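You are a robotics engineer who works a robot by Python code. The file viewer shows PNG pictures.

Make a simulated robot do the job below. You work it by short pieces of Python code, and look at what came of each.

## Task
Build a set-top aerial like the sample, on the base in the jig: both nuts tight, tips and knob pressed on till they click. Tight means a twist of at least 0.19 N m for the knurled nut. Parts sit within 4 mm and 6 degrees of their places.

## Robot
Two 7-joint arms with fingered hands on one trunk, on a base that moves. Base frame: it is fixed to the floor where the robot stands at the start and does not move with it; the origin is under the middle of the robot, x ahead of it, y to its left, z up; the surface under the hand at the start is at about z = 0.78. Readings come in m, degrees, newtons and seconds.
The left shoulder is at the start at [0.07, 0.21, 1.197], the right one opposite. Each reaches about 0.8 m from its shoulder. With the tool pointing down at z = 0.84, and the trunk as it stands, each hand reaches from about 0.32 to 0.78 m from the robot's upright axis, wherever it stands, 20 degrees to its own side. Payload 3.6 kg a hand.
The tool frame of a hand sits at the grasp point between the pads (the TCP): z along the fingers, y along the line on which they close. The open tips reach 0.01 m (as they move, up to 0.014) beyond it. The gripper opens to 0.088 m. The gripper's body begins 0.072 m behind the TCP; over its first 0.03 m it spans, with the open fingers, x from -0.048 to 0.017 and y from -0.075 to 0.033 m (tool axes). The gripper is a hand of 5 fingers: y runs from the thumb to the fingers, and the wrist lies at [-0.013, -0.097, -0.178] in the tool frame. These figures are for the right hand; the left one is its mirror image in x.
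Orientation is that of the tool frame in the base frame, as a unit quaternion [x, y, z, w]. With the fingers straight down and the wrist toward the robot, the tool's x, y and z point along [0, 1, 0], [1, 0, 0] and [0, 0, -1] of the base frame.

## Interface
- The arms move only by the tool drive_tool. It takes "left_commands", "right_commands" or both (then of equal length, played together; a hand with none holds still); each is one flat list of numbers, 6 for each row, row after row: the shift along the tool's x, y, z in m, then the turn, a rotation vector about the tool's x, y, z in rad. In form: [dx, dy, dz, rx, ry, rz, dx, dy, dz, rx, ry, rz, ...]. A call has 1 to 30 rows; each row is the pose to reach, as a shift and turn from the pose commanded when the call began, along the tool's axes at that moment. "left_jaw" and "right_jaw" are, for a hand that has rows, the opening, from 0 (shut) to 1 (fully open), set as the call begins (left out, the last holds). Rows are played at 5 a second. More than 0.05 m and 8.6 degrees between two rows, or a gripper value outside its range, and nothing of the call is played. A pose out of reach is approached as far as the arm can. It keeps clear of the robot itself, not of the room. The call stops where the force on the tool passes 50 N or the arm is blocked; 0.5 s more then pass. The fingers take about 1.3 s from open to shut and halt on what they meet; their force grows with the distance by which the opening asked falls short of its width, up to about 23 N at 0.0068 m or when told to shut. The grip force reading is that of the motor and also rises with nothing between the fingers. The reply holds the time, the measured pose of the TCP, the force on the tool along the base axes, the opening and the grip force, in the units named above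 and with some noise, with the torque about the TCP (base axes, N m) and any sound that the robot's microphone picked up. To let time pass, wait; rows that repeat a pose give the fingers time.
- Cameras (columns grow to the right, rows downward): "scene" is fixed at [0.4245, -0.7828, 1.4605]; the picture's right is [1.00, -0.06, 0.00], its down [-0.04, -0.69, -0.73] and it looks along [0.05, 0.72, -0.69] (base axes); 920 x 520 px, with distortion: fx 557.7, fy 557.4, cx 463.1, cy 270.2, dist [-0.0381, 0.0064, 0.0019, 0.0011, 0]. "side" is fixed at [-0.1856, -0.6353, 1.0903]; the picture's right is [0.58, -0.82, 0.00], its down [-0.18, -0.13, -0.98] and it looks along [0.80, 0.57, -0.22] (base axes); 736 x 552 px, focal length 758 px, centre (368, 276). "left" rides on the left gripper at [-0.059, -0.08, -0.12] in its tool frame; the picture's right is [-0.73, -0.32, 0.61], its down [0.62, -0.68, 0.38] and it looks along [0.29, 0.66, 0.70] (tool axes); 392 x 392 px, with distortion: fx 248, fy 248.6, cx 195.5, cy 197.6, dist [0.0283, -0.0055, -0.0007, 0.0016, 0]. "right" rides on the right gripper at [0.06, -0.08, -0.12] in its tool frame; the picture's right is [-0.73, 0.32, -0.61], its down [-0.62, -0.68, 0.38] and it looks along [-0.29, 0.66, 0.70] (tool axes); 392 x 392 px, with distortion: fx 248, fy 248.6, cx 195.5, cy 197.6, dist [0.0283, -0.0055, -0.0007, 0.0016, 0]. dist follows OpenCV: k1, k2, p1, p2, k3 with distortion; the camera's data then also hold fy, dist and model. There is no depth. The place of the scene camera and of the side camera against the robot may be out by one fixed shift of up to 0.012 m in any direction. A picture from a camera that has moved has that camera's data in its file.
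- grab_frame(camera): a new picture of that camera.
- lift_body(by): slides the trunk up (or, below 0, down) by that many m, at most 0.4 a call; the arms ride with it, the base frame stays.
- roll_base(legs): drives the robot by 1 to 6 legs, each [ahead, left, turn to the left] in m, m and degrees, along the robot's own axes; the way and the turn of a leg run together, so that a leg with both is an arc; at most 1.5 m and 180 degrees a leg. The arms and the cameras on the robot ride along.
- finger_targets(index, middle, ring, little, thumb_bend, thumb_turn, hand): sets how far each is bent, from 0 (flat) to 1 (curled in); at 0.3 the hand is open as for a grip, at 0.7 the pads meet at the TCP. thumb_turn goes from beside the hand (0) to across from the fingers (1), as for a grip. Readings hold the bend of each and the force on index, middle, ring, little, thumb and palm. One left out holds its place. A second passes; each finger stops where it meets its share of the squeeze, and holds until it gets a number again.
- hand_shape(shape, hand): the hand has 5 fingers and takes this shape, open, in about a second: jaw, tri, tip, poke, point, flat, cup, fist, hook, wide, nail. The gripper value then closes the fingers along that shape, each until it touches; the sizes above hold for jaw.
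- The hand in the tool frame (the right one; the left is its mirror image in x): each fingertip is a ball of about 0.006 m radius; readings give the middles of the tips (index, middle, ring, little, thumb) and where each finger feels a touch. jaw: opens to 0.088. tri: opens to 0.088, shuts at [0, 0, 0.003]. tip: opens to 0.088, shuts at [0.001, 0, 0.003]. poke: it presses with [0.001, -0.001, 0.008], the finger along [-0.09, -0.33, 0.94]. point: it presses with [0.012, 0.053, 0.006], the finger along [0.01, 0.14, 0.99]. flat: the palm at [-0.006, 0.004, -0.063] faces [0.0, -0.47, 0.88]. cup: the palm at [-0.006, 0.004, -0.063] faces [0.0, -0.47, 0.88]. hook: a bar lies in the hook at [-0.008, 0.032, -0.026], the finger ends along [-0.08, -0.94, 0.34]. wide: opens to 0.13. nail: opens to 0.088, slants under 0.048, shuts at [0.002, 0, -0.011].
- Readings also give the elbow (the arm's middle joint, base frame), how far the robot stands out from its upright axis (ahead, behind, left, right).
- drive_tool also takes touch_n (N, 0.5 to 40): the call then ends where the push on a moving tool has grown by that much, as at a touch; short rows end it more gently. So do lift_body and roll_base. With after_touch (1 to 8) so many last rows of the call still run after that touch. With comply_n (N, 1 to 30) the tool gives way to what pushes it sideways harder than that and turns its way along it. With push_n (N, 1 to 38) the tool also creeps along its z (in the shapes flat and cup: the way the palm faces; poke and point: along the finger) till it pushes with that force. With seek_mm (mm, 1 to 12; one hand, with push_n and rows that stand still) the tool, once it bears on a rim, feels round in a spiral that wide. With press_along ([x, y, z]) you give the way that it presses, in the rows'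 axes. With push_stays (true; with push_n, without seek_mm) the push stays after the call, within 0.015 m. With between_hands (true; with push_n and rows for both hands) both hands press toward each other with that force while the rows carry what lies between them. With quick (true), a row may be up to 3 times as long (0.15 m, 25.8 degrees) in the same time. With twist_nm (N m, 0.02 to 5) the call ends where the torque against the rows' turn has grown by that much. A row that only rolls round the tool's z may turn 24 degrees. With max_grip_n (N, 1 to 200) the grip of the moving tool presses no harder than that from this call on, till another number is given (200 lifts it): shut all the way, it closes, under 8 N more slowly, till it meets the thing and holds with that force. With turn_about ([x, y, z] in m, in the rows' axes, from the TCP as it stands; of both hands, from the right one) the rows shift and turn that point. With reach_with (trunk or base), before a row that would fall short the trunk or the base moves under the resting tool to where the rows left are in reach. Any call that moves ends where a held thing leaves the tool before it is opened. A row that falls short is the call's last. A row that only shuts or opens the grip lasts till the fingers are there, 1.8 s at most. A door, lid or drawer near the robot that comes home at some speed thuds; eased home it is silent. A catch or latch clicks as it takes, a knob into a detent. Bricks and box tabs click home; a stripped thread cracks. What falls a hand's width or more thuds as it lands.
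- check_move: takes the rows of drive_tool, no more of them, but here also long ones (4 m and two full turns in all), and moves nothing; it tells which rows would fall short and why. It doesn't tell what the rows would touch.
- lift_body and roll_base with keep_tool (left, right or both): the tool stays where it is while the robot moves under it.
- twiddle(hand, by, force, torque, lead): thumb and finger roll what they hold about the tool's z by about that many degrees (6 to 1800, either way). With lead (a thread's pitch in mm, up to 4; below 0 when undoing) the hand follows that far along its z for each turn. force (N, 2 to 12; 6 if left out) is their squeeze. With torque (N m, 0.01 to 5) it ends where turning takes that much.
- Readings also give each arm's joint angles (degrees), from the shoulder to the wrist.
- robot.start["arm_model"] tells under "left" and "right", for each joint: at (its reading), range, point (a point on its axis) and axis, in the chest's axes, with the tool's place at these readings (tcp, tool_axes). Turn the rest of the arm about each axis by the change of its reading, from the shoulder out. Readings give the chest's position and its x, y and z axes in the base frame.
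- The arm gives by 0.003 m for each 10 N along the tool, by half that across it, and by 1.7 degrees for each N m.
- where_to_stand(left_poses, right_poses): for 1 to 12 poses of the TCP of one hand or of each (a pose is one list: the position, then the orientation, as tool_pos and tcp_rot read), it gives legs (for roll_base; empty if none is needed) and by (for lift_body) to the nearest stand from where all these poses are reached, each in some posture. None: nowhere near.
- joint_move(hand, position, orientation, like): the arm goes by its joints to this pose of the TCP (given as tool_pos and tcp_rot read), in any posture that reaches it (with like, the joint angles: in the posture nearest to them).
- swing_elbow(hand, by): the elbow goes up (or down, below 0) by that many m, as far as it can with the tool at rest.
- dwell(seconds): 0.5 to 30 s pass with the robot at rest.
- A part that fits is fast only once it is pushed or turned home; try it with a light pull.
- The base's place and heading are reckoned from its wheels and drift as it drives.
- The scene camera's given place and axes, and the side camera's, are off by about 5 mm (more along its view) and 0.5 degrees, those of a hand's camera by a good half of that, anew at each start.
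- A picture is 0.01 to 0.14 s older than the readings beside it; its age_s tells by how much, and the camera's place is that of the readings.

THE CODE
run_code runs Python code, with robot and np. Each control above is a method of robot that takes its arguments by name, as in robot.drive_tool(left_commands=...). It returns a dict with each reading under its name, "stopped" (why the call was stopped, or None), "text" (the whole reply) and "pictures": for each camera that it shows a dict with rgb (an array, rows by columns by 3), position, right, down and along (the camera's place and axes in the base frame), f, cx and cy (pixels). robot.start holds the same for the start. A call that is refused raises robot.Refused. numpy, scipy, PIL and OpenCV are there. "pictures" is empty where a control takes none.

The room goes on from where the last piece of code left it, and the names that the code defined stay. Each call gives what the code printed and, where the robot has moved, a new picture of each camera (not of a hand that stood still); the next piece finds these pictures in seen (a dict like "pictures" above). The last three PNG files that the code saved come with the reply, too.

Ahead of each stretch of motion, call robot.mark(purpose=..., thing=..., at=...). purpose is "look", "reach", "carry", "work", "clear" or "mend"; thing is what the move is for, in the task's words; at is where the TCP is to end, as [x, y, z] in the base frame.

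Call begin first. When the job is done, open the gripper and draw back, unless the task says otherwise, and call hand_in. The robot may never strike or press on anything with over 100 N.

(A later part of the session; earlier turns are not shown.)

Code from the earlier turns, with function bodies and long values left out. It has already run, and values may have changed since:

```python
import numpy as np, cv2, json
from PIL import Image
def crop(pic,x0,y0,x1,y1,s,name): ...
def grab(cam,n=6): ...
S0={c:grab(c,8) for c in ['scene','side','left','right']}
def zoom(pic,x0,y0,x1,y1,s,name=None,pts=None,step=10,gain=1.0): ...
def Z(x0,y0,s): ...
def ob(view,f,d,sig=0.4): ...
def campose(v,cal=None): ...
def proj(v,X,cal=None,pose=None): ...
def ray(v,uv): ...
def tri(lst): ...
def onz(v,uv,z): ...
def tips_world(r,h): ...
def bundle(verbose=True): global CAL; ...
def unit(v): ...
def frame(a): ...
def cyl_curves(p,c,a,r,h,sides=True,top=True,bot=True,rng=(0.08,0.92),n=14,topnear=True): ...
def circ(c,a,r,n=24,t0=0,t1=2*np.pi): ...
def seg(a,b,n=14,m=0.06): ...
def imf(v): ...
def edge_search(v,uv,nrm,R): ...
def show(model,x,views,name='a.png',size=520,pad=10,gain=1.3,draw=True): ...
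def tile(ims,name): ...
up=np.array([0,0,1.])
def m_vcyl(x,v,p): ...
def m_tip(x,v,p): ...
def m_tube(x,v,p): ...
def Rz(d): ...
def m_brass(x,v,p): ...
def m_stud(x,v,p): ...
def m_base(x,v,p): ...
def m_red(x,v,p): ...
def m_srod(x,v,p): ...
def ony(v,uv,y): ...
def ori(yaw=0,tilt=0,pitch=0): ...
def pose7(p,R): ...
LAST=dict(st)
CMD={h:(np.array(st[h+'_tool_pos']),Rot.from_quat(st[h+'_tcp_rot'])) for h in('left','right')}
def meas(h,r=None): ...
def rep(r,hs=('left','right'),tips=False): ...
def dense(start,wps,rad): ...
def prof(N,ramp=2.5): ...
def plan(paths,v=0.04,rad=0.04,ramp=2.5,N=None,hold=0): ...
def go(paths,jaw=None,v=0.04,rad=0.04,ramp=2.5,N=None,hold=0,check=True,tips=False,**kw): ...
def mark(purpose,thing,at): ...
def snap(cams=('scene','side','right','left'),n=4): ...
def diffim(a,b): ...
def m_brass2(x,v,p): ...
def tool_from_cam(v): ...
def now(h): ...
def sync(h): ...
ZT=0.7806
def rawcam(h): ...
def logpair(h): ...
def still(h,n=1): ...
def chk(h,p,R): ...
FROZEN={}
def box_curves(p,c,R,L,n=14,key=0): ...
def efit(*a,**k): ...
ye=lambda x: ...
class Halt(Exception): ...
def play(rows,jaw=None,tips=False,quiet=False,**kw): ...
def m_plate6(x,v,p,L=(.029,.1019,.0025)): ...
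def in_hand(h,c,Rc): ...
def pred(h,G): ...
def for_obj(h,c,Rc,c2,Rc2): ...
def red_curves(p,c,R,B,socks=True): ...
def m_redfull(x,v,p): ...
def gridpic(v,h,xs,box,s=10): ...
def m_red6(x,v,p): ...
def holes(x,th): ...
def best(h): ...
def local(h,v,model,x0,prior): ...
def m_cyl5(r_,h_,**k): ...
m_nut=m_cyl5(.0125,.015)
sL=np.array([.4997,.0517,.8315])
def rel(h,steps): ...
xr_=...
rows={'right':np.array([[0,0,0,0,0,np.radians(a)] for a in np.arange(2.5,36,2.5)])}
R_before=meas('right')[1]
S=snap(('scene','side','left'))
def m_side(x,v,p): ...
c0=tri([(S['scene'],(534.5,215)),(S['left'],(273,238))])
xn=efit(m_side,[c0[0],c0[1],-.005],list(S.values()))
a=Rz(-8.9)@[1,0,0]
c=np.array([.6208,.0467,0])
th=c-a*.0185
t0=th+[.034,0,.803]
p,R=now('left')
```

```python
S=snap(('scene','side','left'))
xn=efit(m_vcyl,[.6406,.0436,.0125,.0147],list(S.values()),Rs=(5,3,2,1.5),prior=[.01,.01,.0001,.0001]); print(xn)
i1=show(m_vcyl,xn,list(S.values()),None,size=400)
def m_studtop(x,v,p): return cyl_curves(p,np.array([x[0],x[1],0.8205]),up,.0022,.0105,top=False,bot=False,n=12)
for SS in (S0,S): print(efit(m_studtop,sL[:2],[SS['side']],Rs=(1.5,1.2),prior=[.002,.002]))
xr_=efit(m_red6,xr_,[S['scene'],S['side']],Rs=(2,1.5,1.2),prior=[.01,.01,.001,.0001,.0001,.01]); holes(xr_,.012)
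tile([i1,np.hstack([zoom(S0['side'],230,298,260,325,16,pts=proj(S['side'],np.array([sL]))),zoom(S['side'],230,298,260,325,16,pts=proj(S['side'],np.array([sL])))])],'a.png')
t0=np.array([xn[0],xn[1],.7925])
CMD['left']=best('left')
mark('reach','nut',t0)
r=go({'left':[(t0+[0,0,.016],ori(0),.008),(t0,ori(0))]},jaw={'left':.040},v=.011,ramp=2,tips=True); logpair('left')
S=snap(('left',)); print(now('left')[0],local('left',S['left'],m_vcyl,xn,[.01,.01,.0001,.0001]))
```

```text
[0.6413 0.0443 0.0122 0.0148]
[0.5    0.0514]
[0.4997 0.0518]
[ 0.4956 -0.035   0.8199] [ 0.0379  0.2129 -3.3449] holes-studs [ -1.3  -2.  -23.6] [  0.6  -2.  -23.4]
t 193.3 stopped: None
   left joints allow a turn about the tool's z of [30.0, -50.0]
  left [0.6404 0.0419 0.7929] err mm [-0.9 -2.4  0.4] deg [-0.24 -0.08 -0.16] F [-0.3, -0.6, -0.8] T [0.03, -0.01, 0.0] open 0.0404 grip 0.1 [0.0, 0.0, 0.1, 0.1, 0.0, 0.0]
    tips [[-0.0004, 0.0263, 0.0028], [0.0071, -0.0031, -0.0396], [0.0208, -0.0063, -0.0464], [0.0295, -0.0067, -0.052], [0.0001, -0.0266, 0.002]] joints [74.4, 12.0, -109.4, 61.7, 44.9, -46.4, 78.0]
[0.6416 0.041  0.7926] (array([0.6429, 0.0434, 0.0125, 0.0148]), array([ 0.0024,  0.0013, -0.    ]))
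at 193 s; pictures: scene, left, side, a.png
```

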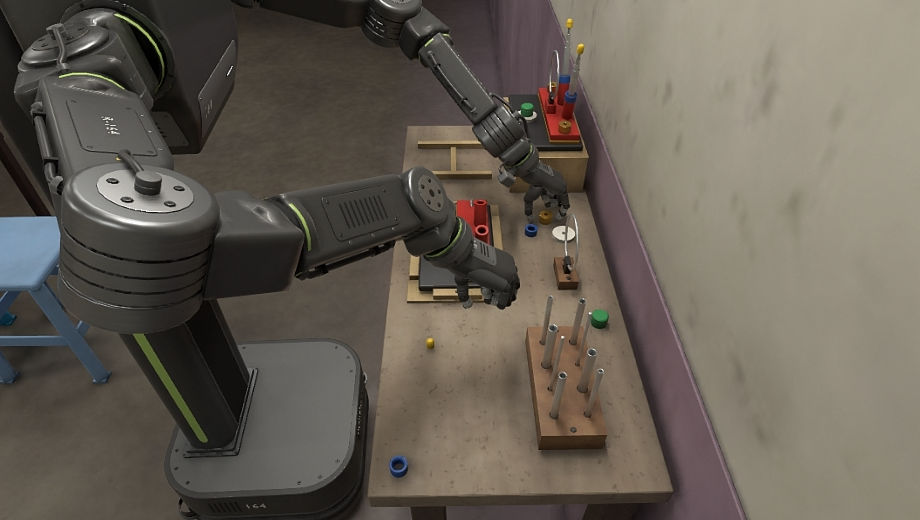

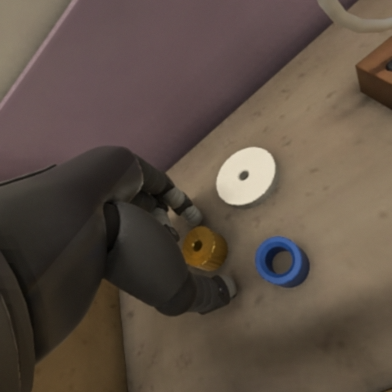

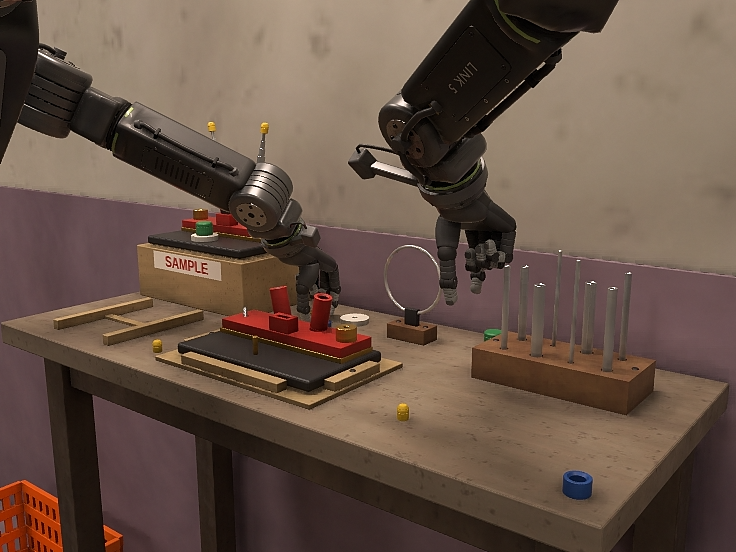

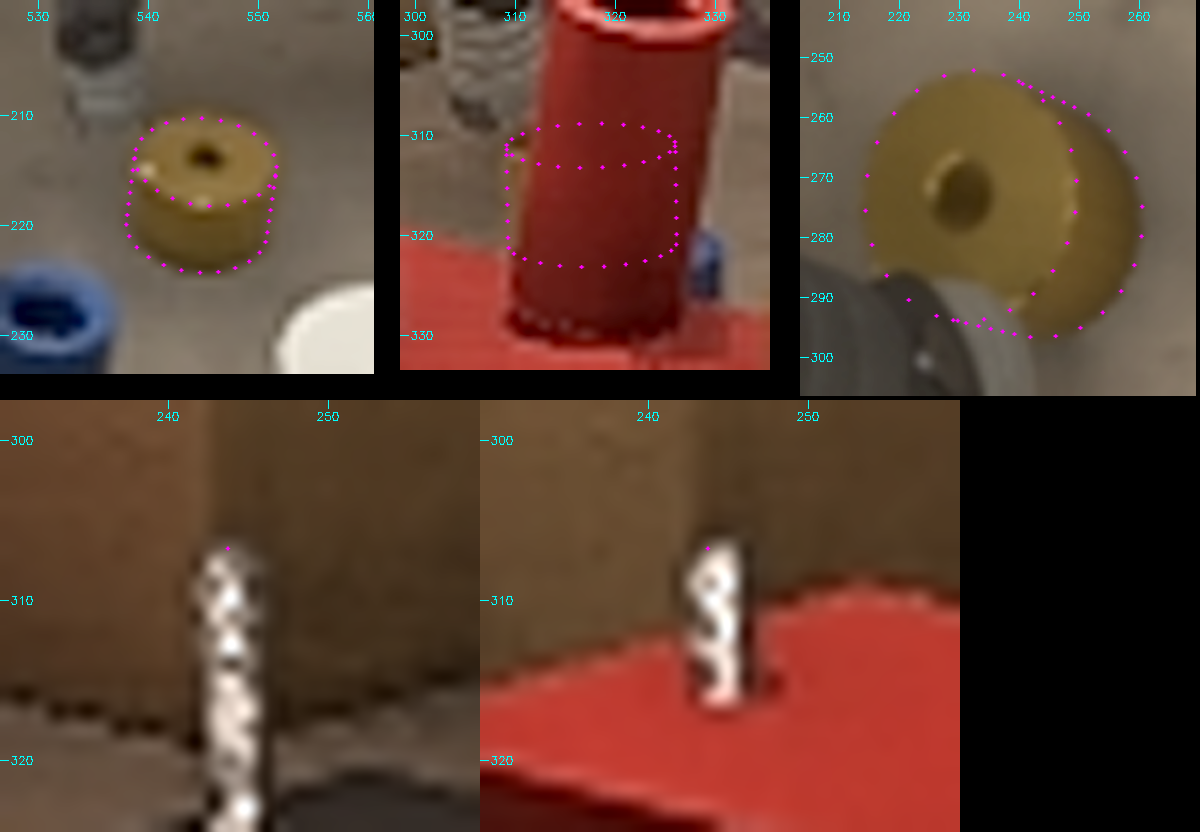

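```python
r=play(rel('left',[[.0008,.0024,-.0003]]*5),jaw={'left':0},max_grip_n=10,tips=True); logpair('left')
S=snap(('scene','left'))
x=efit(m_nut,[xn[0],xn[1],ZT,0,0],list(S.values()),prior=[.01,.01,.001,.002,.002]); print(x)
sL=np.array([.5001,.0512,.8315])
p,R=CMD['left']; tg=p+(sL+[0,0,.005])-np.array([x[0],x[1],ZT])
mark('carry','nut',tg)
r=go({'left':[(p+[-.01,.012,.06],R,.03),([tg[0]+.03,tg[1]+.006,tg[2]+.014],R,.02),([tg[0],tg[1],tg[2]+.012],R,.01),(tg,R)]},v=.025,ramp=3,tips=True); logpair('left')
S=snap(('scene','side','left'))
x0=[sL[0],sL[1],.8365,0,0]
for vs in([S['scene'],S['side']],[S['left']],list(S.values())):
    x=efit(m_nut,x0,vs,prior=[.01,.01,.01,.003,.003]); print(((x[:3]-sL)*1000).round(1),np.degrees(x[3:]*10))
show(m_nut,x,list(S.values()),'a.png',size=620,pad=16)
```

```text
t 194.9 stopped: None
   left_mean force [0.11, -0.05, 0.15]
   left_touch [[-0.0003, 0.0102, 0.0034], None, None, None, [-0.001, -0.0132, 0.0024]]
   right_mean force [0.04, -0.03, -0.11]
   left joints allow a turn about the tool's z of [30.0, -50.0]
  left [0.6406 0.0453 0.7919] err mm [-1.5 -1.4 -0.3] deg [-0.24 -0.08 -0.16] F [-0.7, -0.5, 0.5] T [0.0, 0.01, 0.0] open 0.0191 grip 10.1 [8.1, 0.0, 0.0, 0.0, 8.2, 0.0]
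    tips [[0.0001, 0.0134, 0.0025], [0.007, -0.0034, -0.0422], [0.0208, -0.0063, -0.0499], [0.0293, -0.0068, -0.0533], [0.0005, -0.0169, 0.0019]] joints [74.4, 12.4, -109.3, 61.8, 45.0, -46.3, 77.7]
[ 0.6397  0.0447  0.7799 -0.0006  0.    ]
t 197.6 stopped: None
   left_touch [[-0.0002, 0.0094, 0.0034], None, None, None, [-0.0018, -0.0134, 0.0022]]
   left joints allow a turn about the tool's z of [60.0, -100.0]
  left [0.5023 0.0526 0.8503] err mm [-0.2 -0.5  2.2] deg [-0.24 -0.08 -0.16] F [-0.1, -0.9, -0.6] T [0.0, -0.01, -0.02] open 0.0191 grip 10.0 [9.7, 0.0, 0.0, 0.0, 9.6, 0.0]
    tips [[0.0001, 0.0134, 0.0025], [0.0073, -0.0021, -0.0496], [0.0206, -0.0042, -0.0545], [0.0306, -0.0044, -0.0592], [-0.0016, -0.0165, 0.0024]] joints [80.2, 28.7, -110.2, 108.2, 33.3, -69.9, 98.3]
[0.4 2.2 5.4] [2.8704 1.1939]
[2.5 1.3 3.8] [-1.4675 -0.1444]
[0.3 0.3 6.5] [ 0.8466 -0.3859]
at 198 s; pictures: scene, left, side, a.png
```

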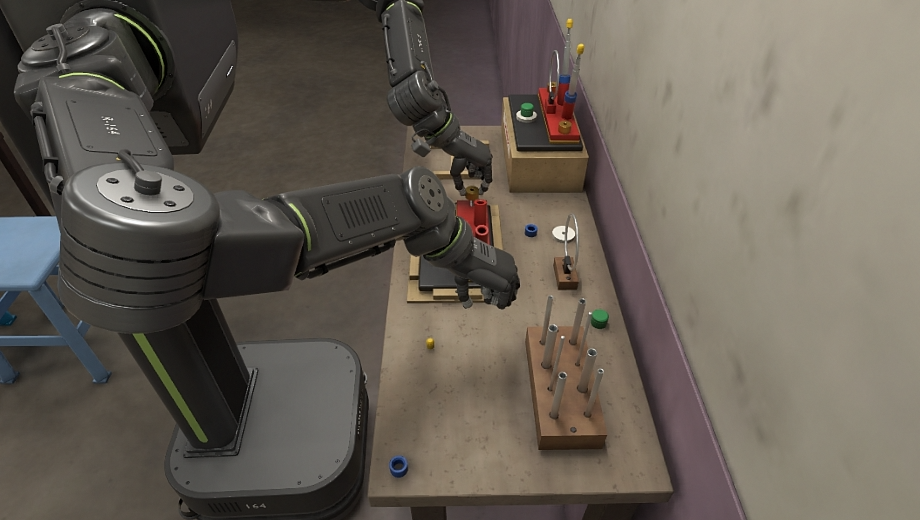

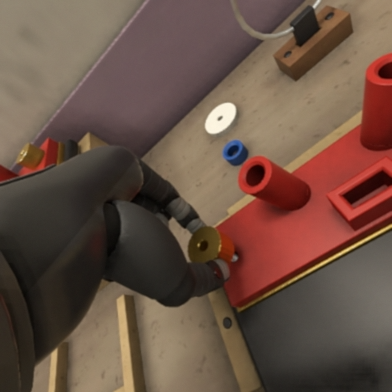

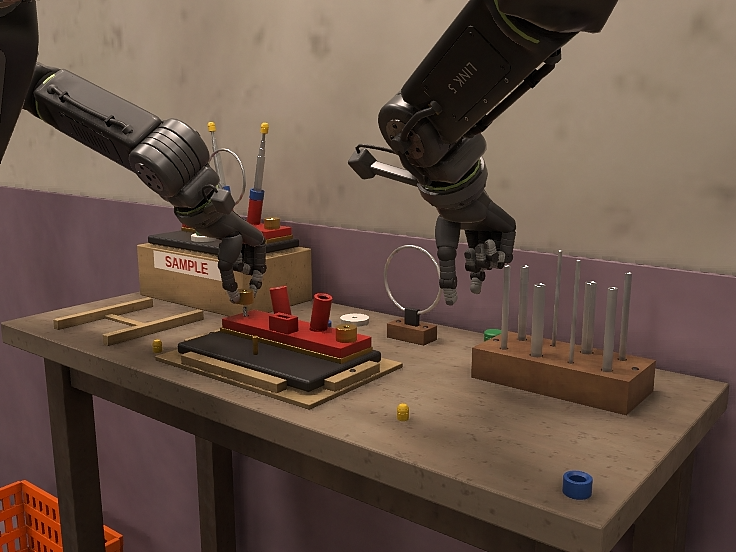

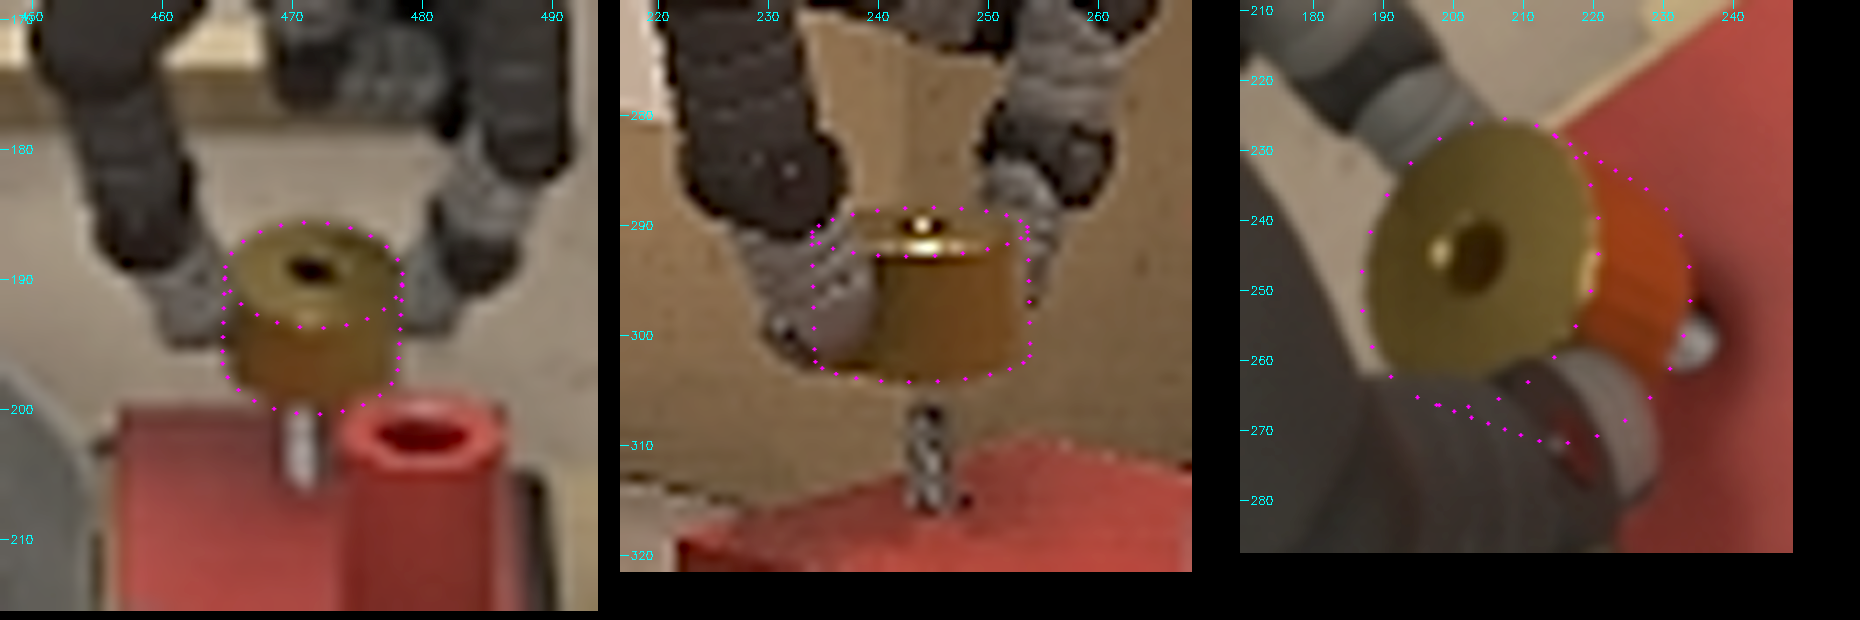

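```python
d=np.array([-.0004,-.0010,0])
r=play(rel('left',[d+[0,0,-z] for z in(.001,.003,.005,.007,.009,.011,.0125,.014,.0155,.017)]),touch_n=3,tips=True); logpair('left')
S=snap(('scene','side','left'))
x0=[sL[0],sL[1],meas('left')[0][2]-.0125,0,0]
x=efit(m_nut,x0,list(S.values()),prior=[.01,.01,.01,.002,.002]); print(((x[:3]-sL)*1000).round(1),np.degrees(x[3:]*10))
show(m_nut,x,list(S.values()),'a.png',size=620,pad=16)
```

```text
t 200.3 stopped: None
   left_touch [[-0.0001, 0.0103, 0.0025], None, None, None, [-0.0004, -0.0129, 0.0011]]
   left joints allow a turn about the tool's z of [60.0, -100.0]
  left [0.5014 0.0515 0.8314] err mm [-0.7 -0.6  0.3] deg [-0.24 -0.08 -0.08] F [0.3, 0.7, 0.7] T [0.02, -0.01, -0.03] open 0.0189 grip 9.8 [9.3, 0.1, 0.0, 0.1, 9.4, 0.0]
    tips [[0.0001, 0.0134, 0.0025], [0.0073, -0.0021, -0.0496], [0.021, -0.0033, -0.0549], [0.0306, -0.0044, -0.0592], [0.0002, -0.0169, 0.0027]] joints [78.1, 27.5, -111.6, 105.7, 30.9, -68.4, 99.6]
[ -0.5   0.1 -11.2] [-0.0462 -0.6183]
at 200 s; pictures: scene, left, side, a.png
```

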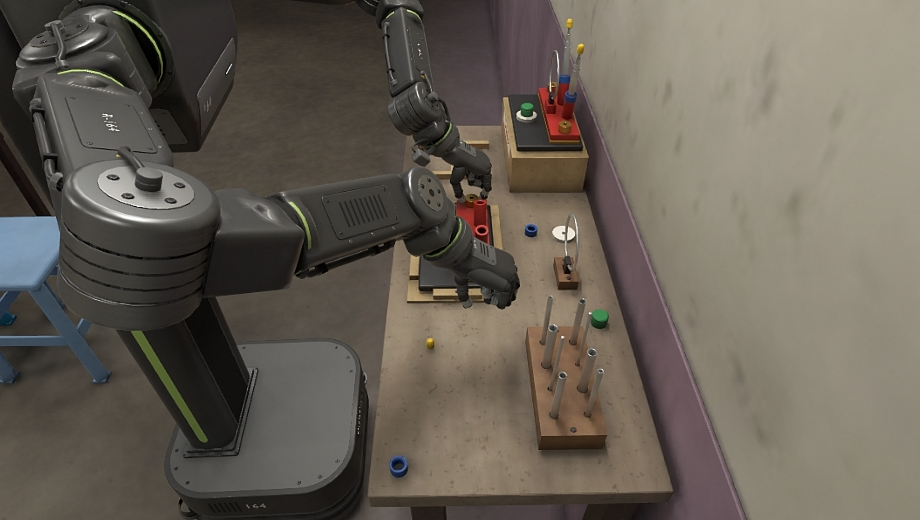

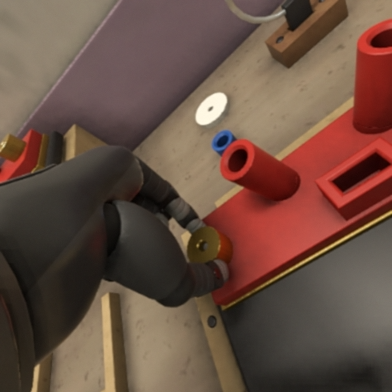

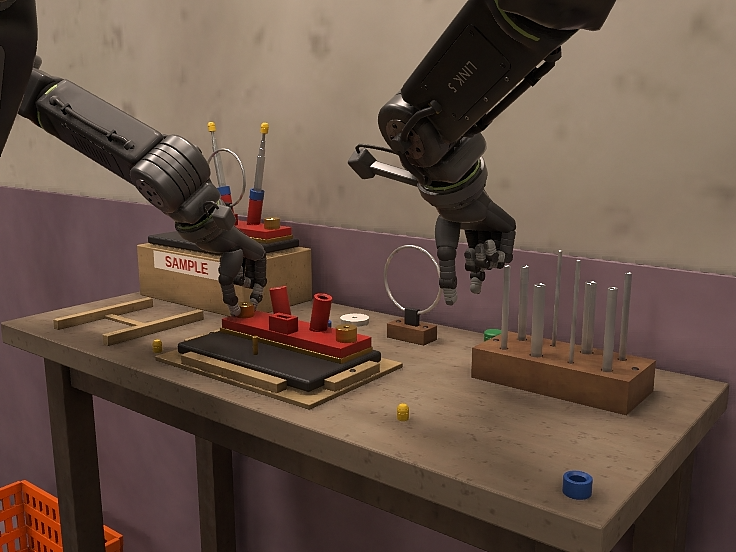

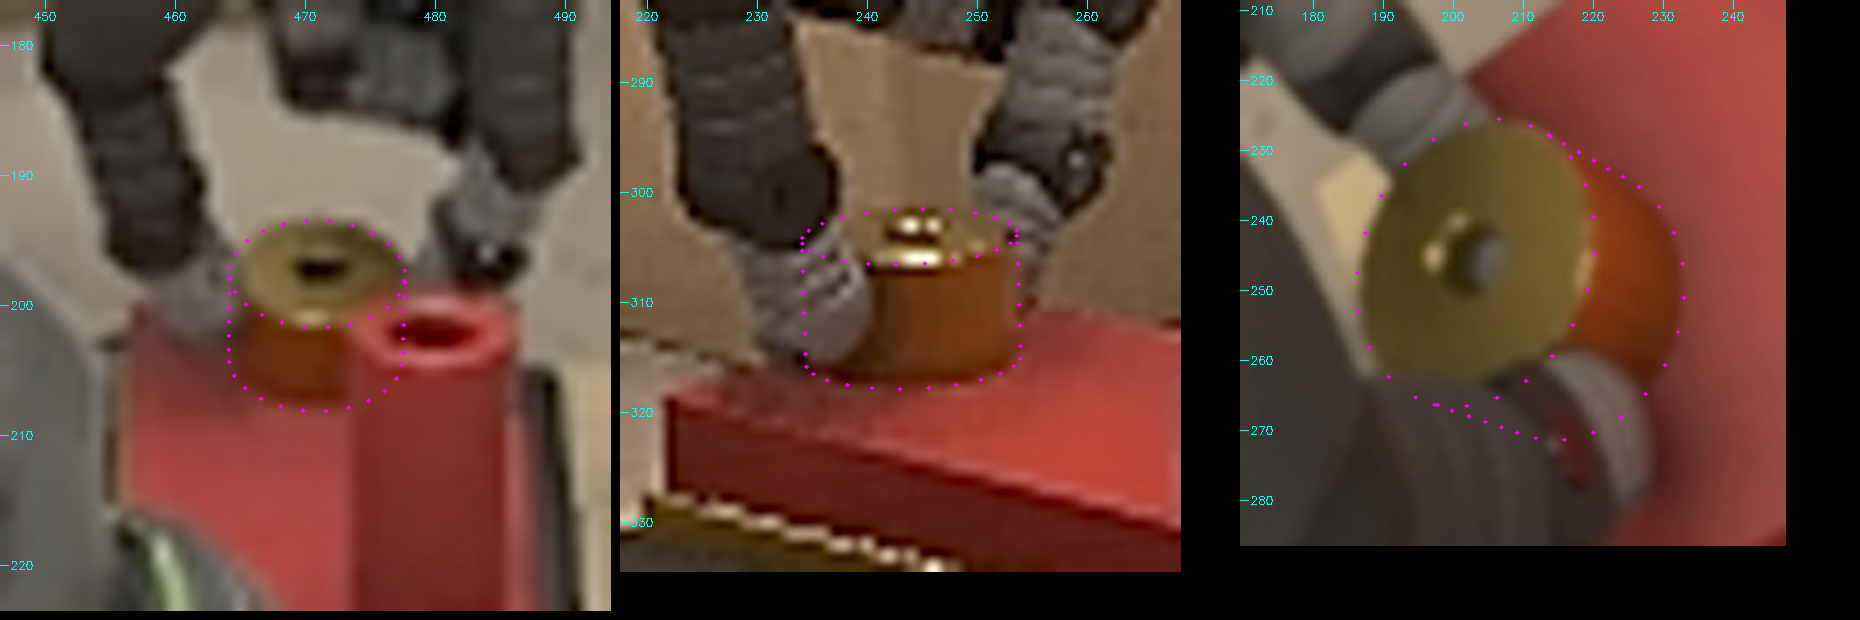

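```python
mark('work','nut',CMD['left'][0]+[0,0,.007])
r=play(rel('left',[[0,0,z] for z in(.0015,.003,.0045,.006,.007)]),touch_n=3,tips=True); logpair('left')
S=snap(('scene','side','left'))
x0=[sL[0],sL[1],meas('left')[0][2]-.012,0,0]
x=efit(m_nut,x0,list(S.values()),prior=[.01,.01,.01,.002,.002]); print(((x[:3]-sL)*1000).round(1),np.degrees(x[3:]*10))
show(m_nut,x,list(S.values()),'a.png',size=620,pad=16,draw=False)
```

```text
t 201.6 stopped: None
   left_touch [[0.0005, 0.0098, 0.003], None, None, None, [-0.0009, -0.0136, 0.002]]
   left joints allow a turn about the tool's z of [60.0, -100.0]
  left [0.5007 0.0515 0.8362] err mm [-1.4 -0.6 -1.9] deg [-0.24 -0.08 -0.08] F [0.1, 0.1, -0.6] T [-0.01, -0.02, -0.03] open 0.0188 grip 9.8 [9.4, 0.0, 0.0, 0.1, 9.0, 0.0]
    tips [[-0.0002, 0.0144, 0.0022], [0.0073, -0.0021, -0.0496], [0.021, -0.0033, -0.0549], [0.0306, -0.0044, -0.0592], [0.0002, -0.0169, 0.0027]] joints [78.5, 27.8, -111.2, 106.3, 31.4, -68.8, 99.2]
[ 0.4  0.7 -7. ] [ 0.0091 -0.9242]
at 202 s; pictures: scene, left, side, a.png
```

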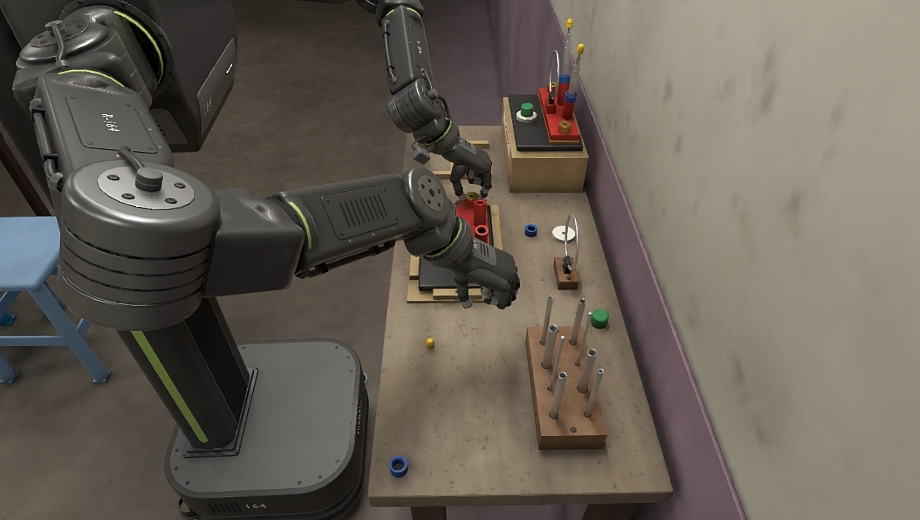

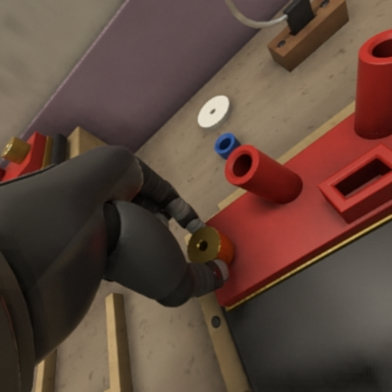

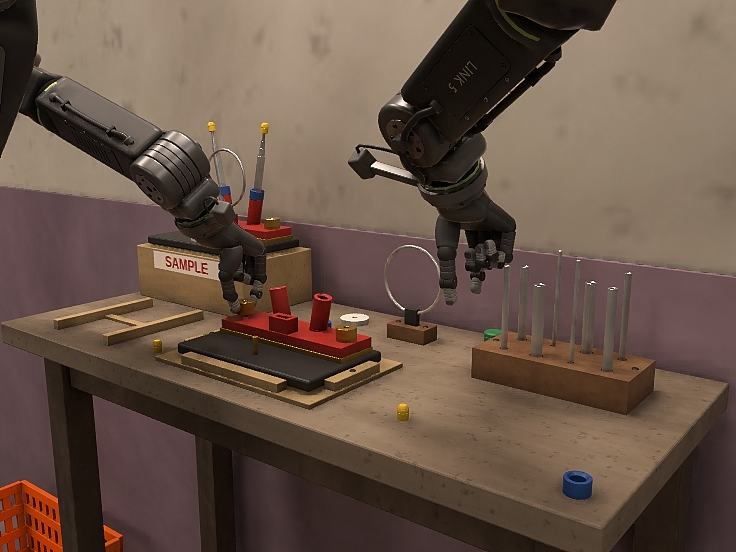

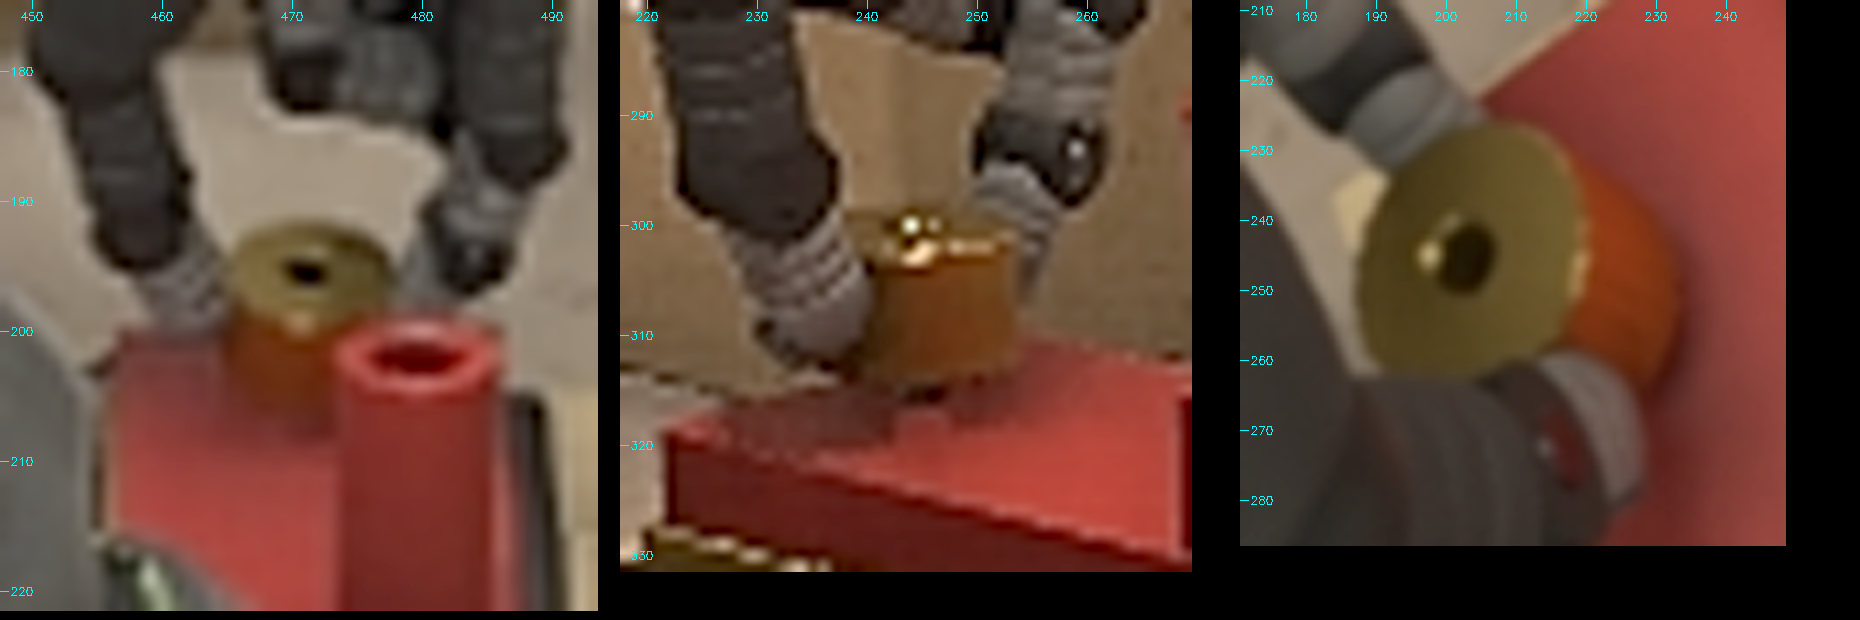

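```python
mark('mend','nut',CMD['left'][0]+[0,0,.011])
r=play(rel('left',[[0,0,z] for z in(.003,.007,.0105,.012)]),tips=False); logpair('left')
S=snap(('scene','side','left'))
x0=[sL[0],sL[1],meas('left')[0][2]-.012,0,0]
x=efit(m_nut,x0,list(S.values()),prior=[.01,.01,.01,.002,.002]); print(((x[:3]-sL)*1000).round(1),np.degrees(x[3:]*10))
i1=show(m_nut,x,list(S.values()),None,size=500,pad=16,draw=False)
mark('work','nut',[sL[0],sL[1],.836])
r=play(rel('left',[[0,0,-z] for z in np.concatenate([[.002,.004,.006,.008],np.arange(.009,.0171,.0008)])]),touch_n=3,tips=True); logpair('left')
S=snap(('scene','side','left'))
x0=[sL[0],sL[1],meas('left')[0][2]-.012,0,0]
x=efit(m_nut,x0,list(S.values()),prior=[.01,.01,.01,.002,.002]); print(((x[:3]-sL)*1000).round(1),np.degrees(x[3:]*10))
tile([i1,show(m_nut,x,list(S.values()),None,size=500,pad=16,draw=False)],'a.png')
```

```text
t 202.8 stopped: None
   left_touch [[-0.0003, 0.0108, 0.0027], None, None, None, [-0.001, -0.0126, 0.0016]]
   left joints allow a turn about the tool's z of [60.0, -100.0]
  left [0.5025 0.051  0.8512] err mm [ 0.4 -1.1  1.1] deg [-0.24 -0.08 -0.16] F [-0.7, 0.3, -0.5] T [-0.02, 0.02, 0.0] open 0.0188 grip 9.3 [9.1, 0.0, 0.1, 0.1, 9.1, 0.1]
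[ 0.2 -1.1  8.2] [ 0.6648 -1.1014]
t 206.1 stopped: None
   left_touch [[-0.0002, 0.0102, 0.0023], None, None, None, [-0.0012, -0.0127, 0.0018]]
   left joints allow a turn about the tool's z of [60.0, -100.0]
  left [0.5014 0.0524 0.834 ] err mm [-0.7  0.3  0.9] deg [-0.24 -0.08 -0.08] F [0.3, -0.2, 0.2] T [0.05, 0.0, -0.03] open 0.0189 grip 9.7 [9.4, 0.0, 0.0, 0.0, 8.9, 0.0]
    tips [[-0.0002, 0.0144, 0.0022], [0.0073, -0.0021, -0.0496], [0.021, -0.0033, -0.0549], [0.0306, -0.0044, -0.0592], [0.0002, -0.0169, 0.0027]] joints [78.7, 27.6, -111.7, 106.2, 31.4, -68.5, 99.7]
[-0.1 -0.8 -9.6] [-0.8856  0.7775]
at 206 s; pictures: scene, left, side, a.png
```

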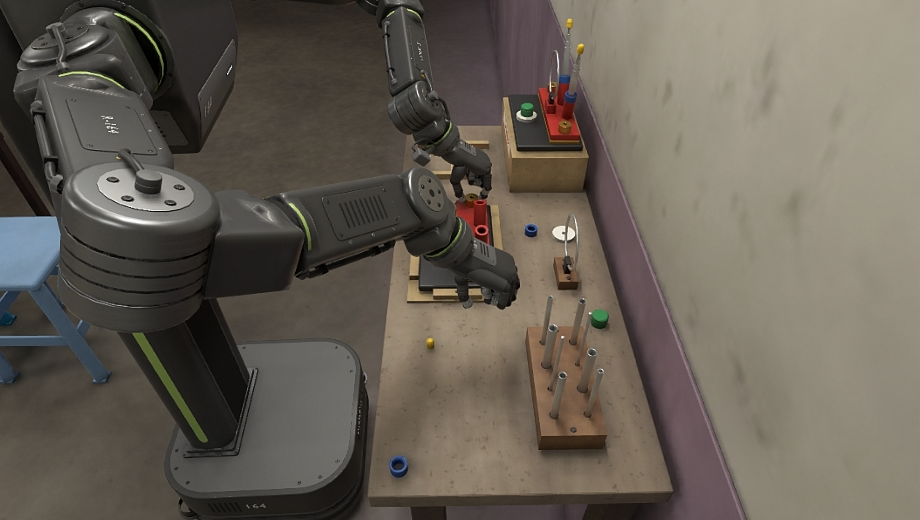

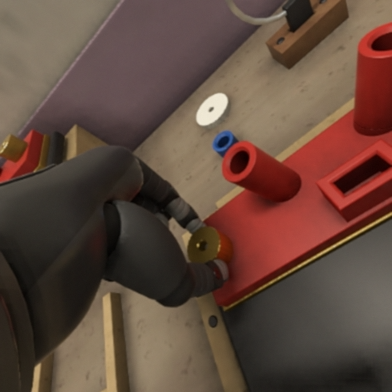

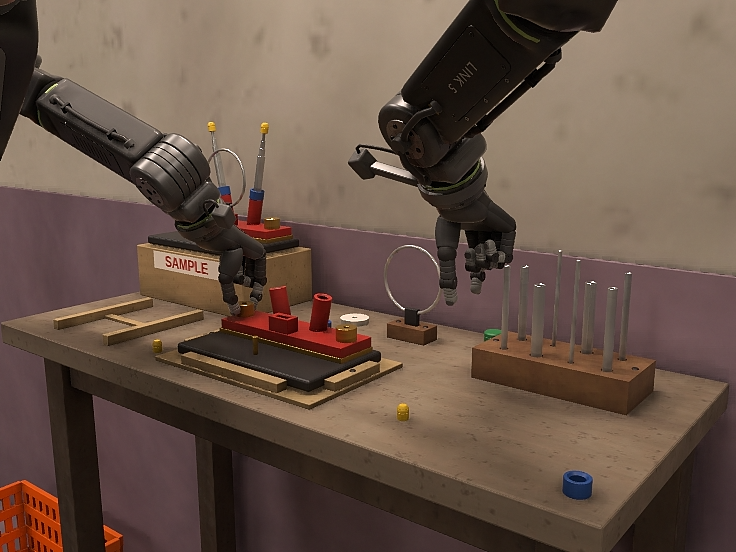

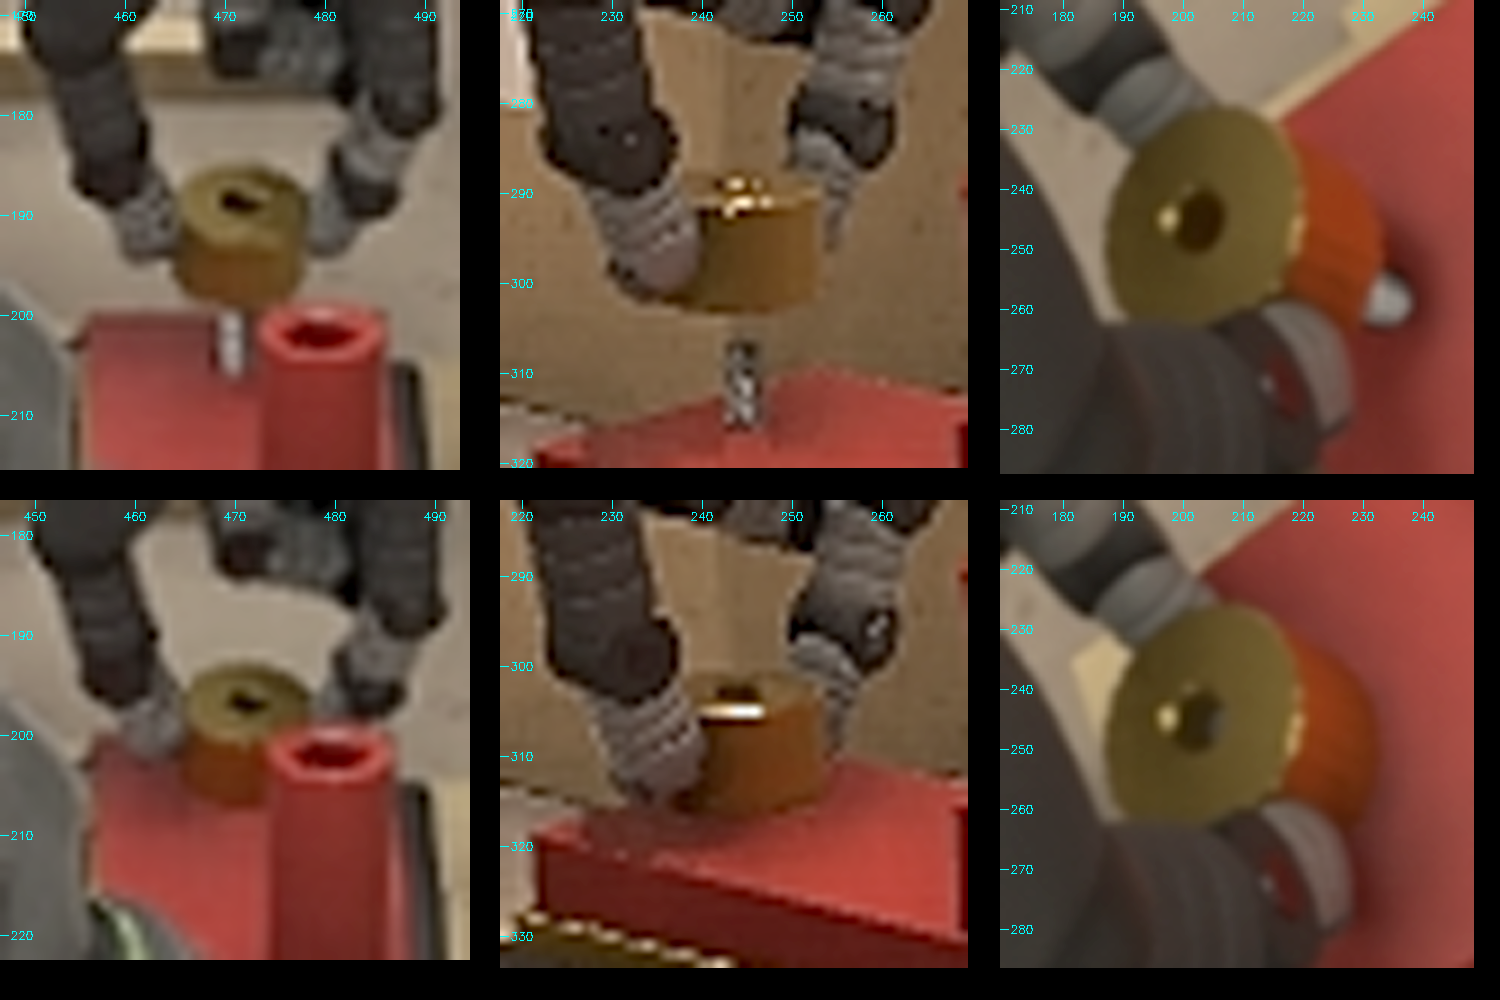

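```python
E=np.array([.4737,.0927,.7964])
S=snap(('scene','side','left'))
x=efit(m_nut,x,list(S.values()),prior=[.01,.01,.01,.002,.002]); 
p,R=CMD['left']; nb=np.array([sL[0],sL[1],x[2]])
tg=p+(E+[0,.008,.004])-nb
mark('mend','nut',tg)
r=go({'left':[(p+[0,0,.019],R,.006),([tg[0],tg[1],p[2]+.014],R,.015),(tg,R)]},v=.014,ramp=2.5,tips=True); logpair('left')
S=snap(('scene','side','left'))
x0=[E[0],E[1]+.008,E[2]+.004,0,0]
for vs in([S['scene'],S['side']],[S['left']],list(S.values())):
    x=efit(m_nut,x0,vs,Rs=(4,3,2,1.5),prior=[.01,.01,.01,.003,.003]); print(((x[:3]-E)*1000).round(1),np.degrees(x[3:]*10))
def m_both(x,v,p): return m_nut(x,v,p)+[seg([.4339,.0945,.7964],[.5134,.0908,.7964],30)]
show(m_both,x,list(S.values()),'a.png',size=620,pad=8)
print(now('left')[0])
```

```text
t 208.5 stopped: None
   left_touch [[-0.0003, 0.0097, 0.0023], None, None, None, [-0.0019, -0.0136, 0.0022]]
   left joints allow a turn about the tool's z of [60.0, -110.0]
  left [0.4754 0.1007 0.8101] err mm [-0.3 -0.9 -1.5] deg [-0.24 -0.08 -0.08] F [0.7, 0.5, -0.7] T [-0.01, 0.02, -0.03] open 0.0189 grip 10.1 [9.1, 0.1, 0.0, 0.0, 9.1, 0.0]
    tips [[-0.0002, 0.0144, 0.0022], [0.0073, -0.0021, -0.0496], [0.021, -0.0033, -0.0549], [0.0306, -0.0044, -0.0592], [0.0002, -0.0169, 0.0027]] joints [76.4, 36.3, -114.8, 112.2, 24.5, -66.3, 101.2]
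[1.3 8.8 2.4] [-0.5468 -0.6971]
[1.2 8.3 0.9] [ 0.4885 -0.858 ]
[0.2 7.7 2.6] [ 0.8485 -0.7933]
[0.4762 0.1018 0.8095]
at 209 s; pictures: scene, left, side, a.png
```

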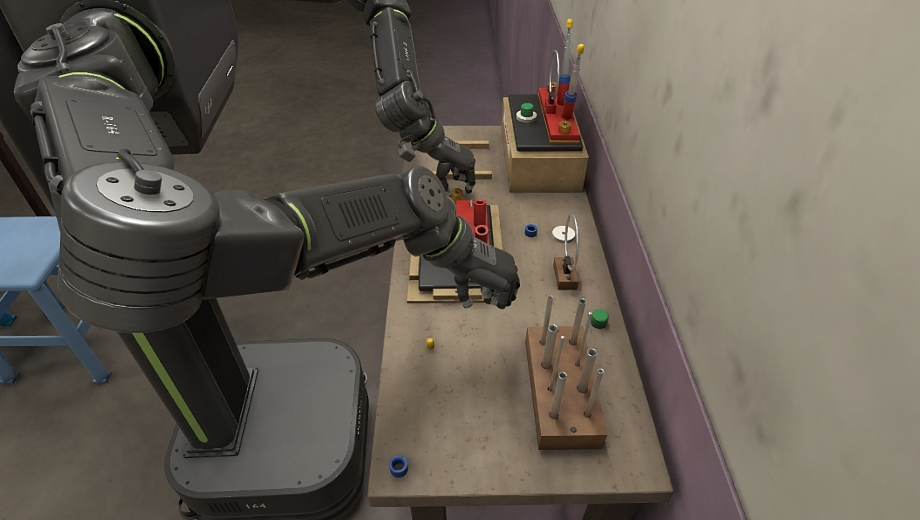

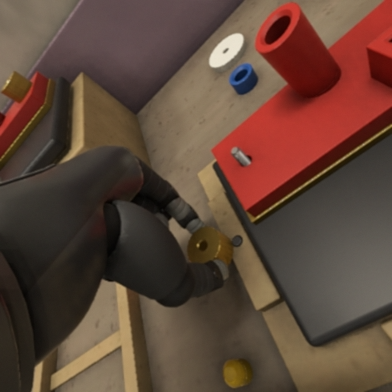

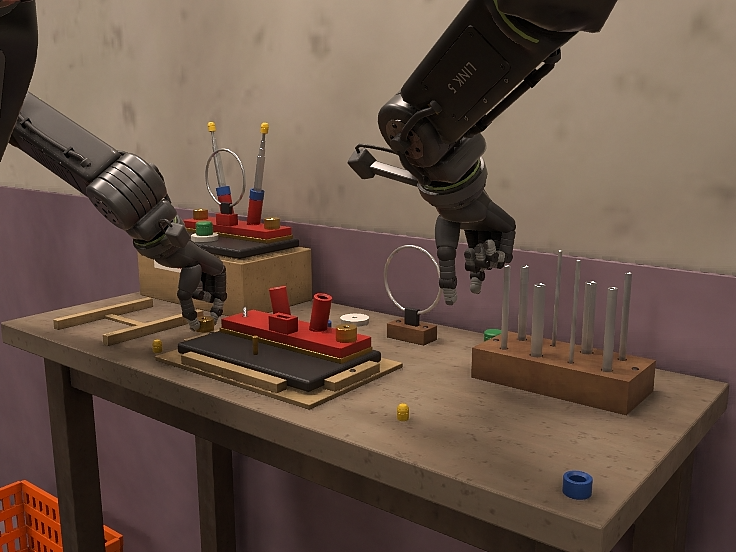

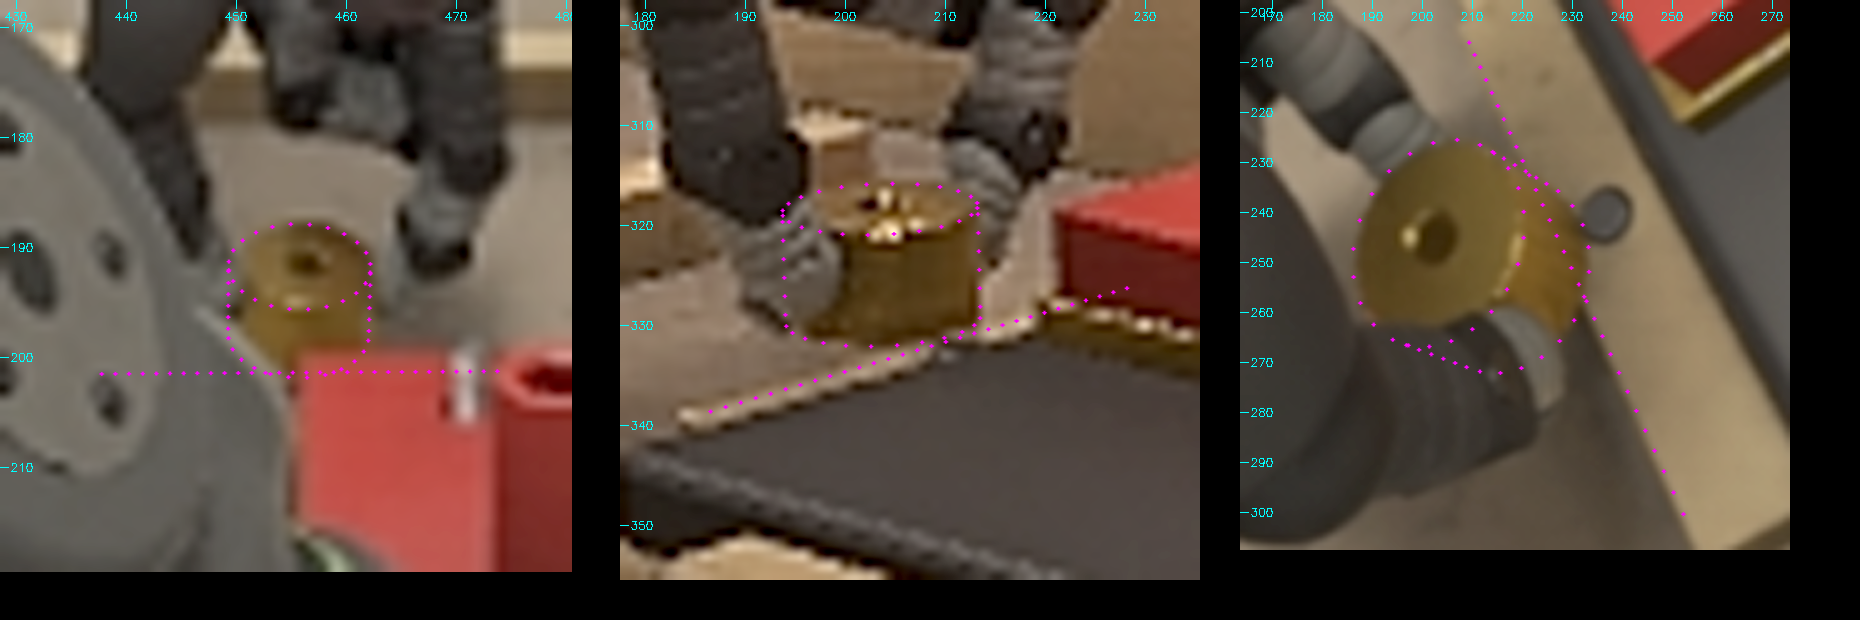

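```python
P0=np.array([8.0,11.1])
path=[(8,9.7),(8.1,8.2),(8.5,6.5),(8.9,4.9),(9.3,3.3),(9.7,1.7),(10,.3),(10.3,-.9)]
r=play(rel('left',[[0,(y-P0[0])/1000,(z-P0[1])/1000] for y,z in path]),jaw={'left':0},max_grip_n=6,touch_n=9,tips=True); logpair('left')
S=snap(('scene','side','left'))
def zz(S,c,hs=.025,name='a.png',size=560,gain=1.4):
    ims=[]
    for v in S.values():
        u=proj(v,np.array(c)); d=np.linalg.norm(np.array(c)-v['position']); hw=hs*v['f']/d
        z=zoom(v,u[0]-hw,u[1]-hw,u[0]+hw,u[1]+hw,max(1,int(size/2/hw)),gain=gain)[:size,:size]; ims.append(np.pad(z,((0,size-z.shape[0]),(0,size-z.shape[1]),(0,0))))
    im=np.hstack(ims)
    if name: Image.fromarray(im).save(name)
    return im
zz(S,meas('left')[0]+[0,0,-.003],.03); print(now('left')[0])
```

```text
t 210.5 stopped: None
   left_touch [[0.0, 0.0097, 0.0044], None, None, None, [0.0014, -0.0123, 0.0021]]
   left joints allow a turn about the tool's z of [60.0, -110.0]
  left [0.4758 0.1032 0.8003] err mm [ 0.1 -0.7  0.7] deg [-0.24 -0.08 -0.16] F [0.5, 1.9, 1.7] T [0.0, 0.02, 0.03] open 0.017 grip 6.0 [5.5, 0.1, 0.1, 0.1, 5.3, 0.0]
    tips [[0.0001, 0.0144, 0.0045], [0.0073, -0.0021, -0.0496], [0.021, -0.0033, -0.0549], [0.0306, -0.0044, -0.0592], [0.0011, -0.0174, 0.0023]] joints [75.1, 36.3, -114.9, 111.2, 23.1, -65.6, 101.5]
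[0.4746 0.1037 0.8008]
at 210 s; pictures: scene, left, side, a.png
```

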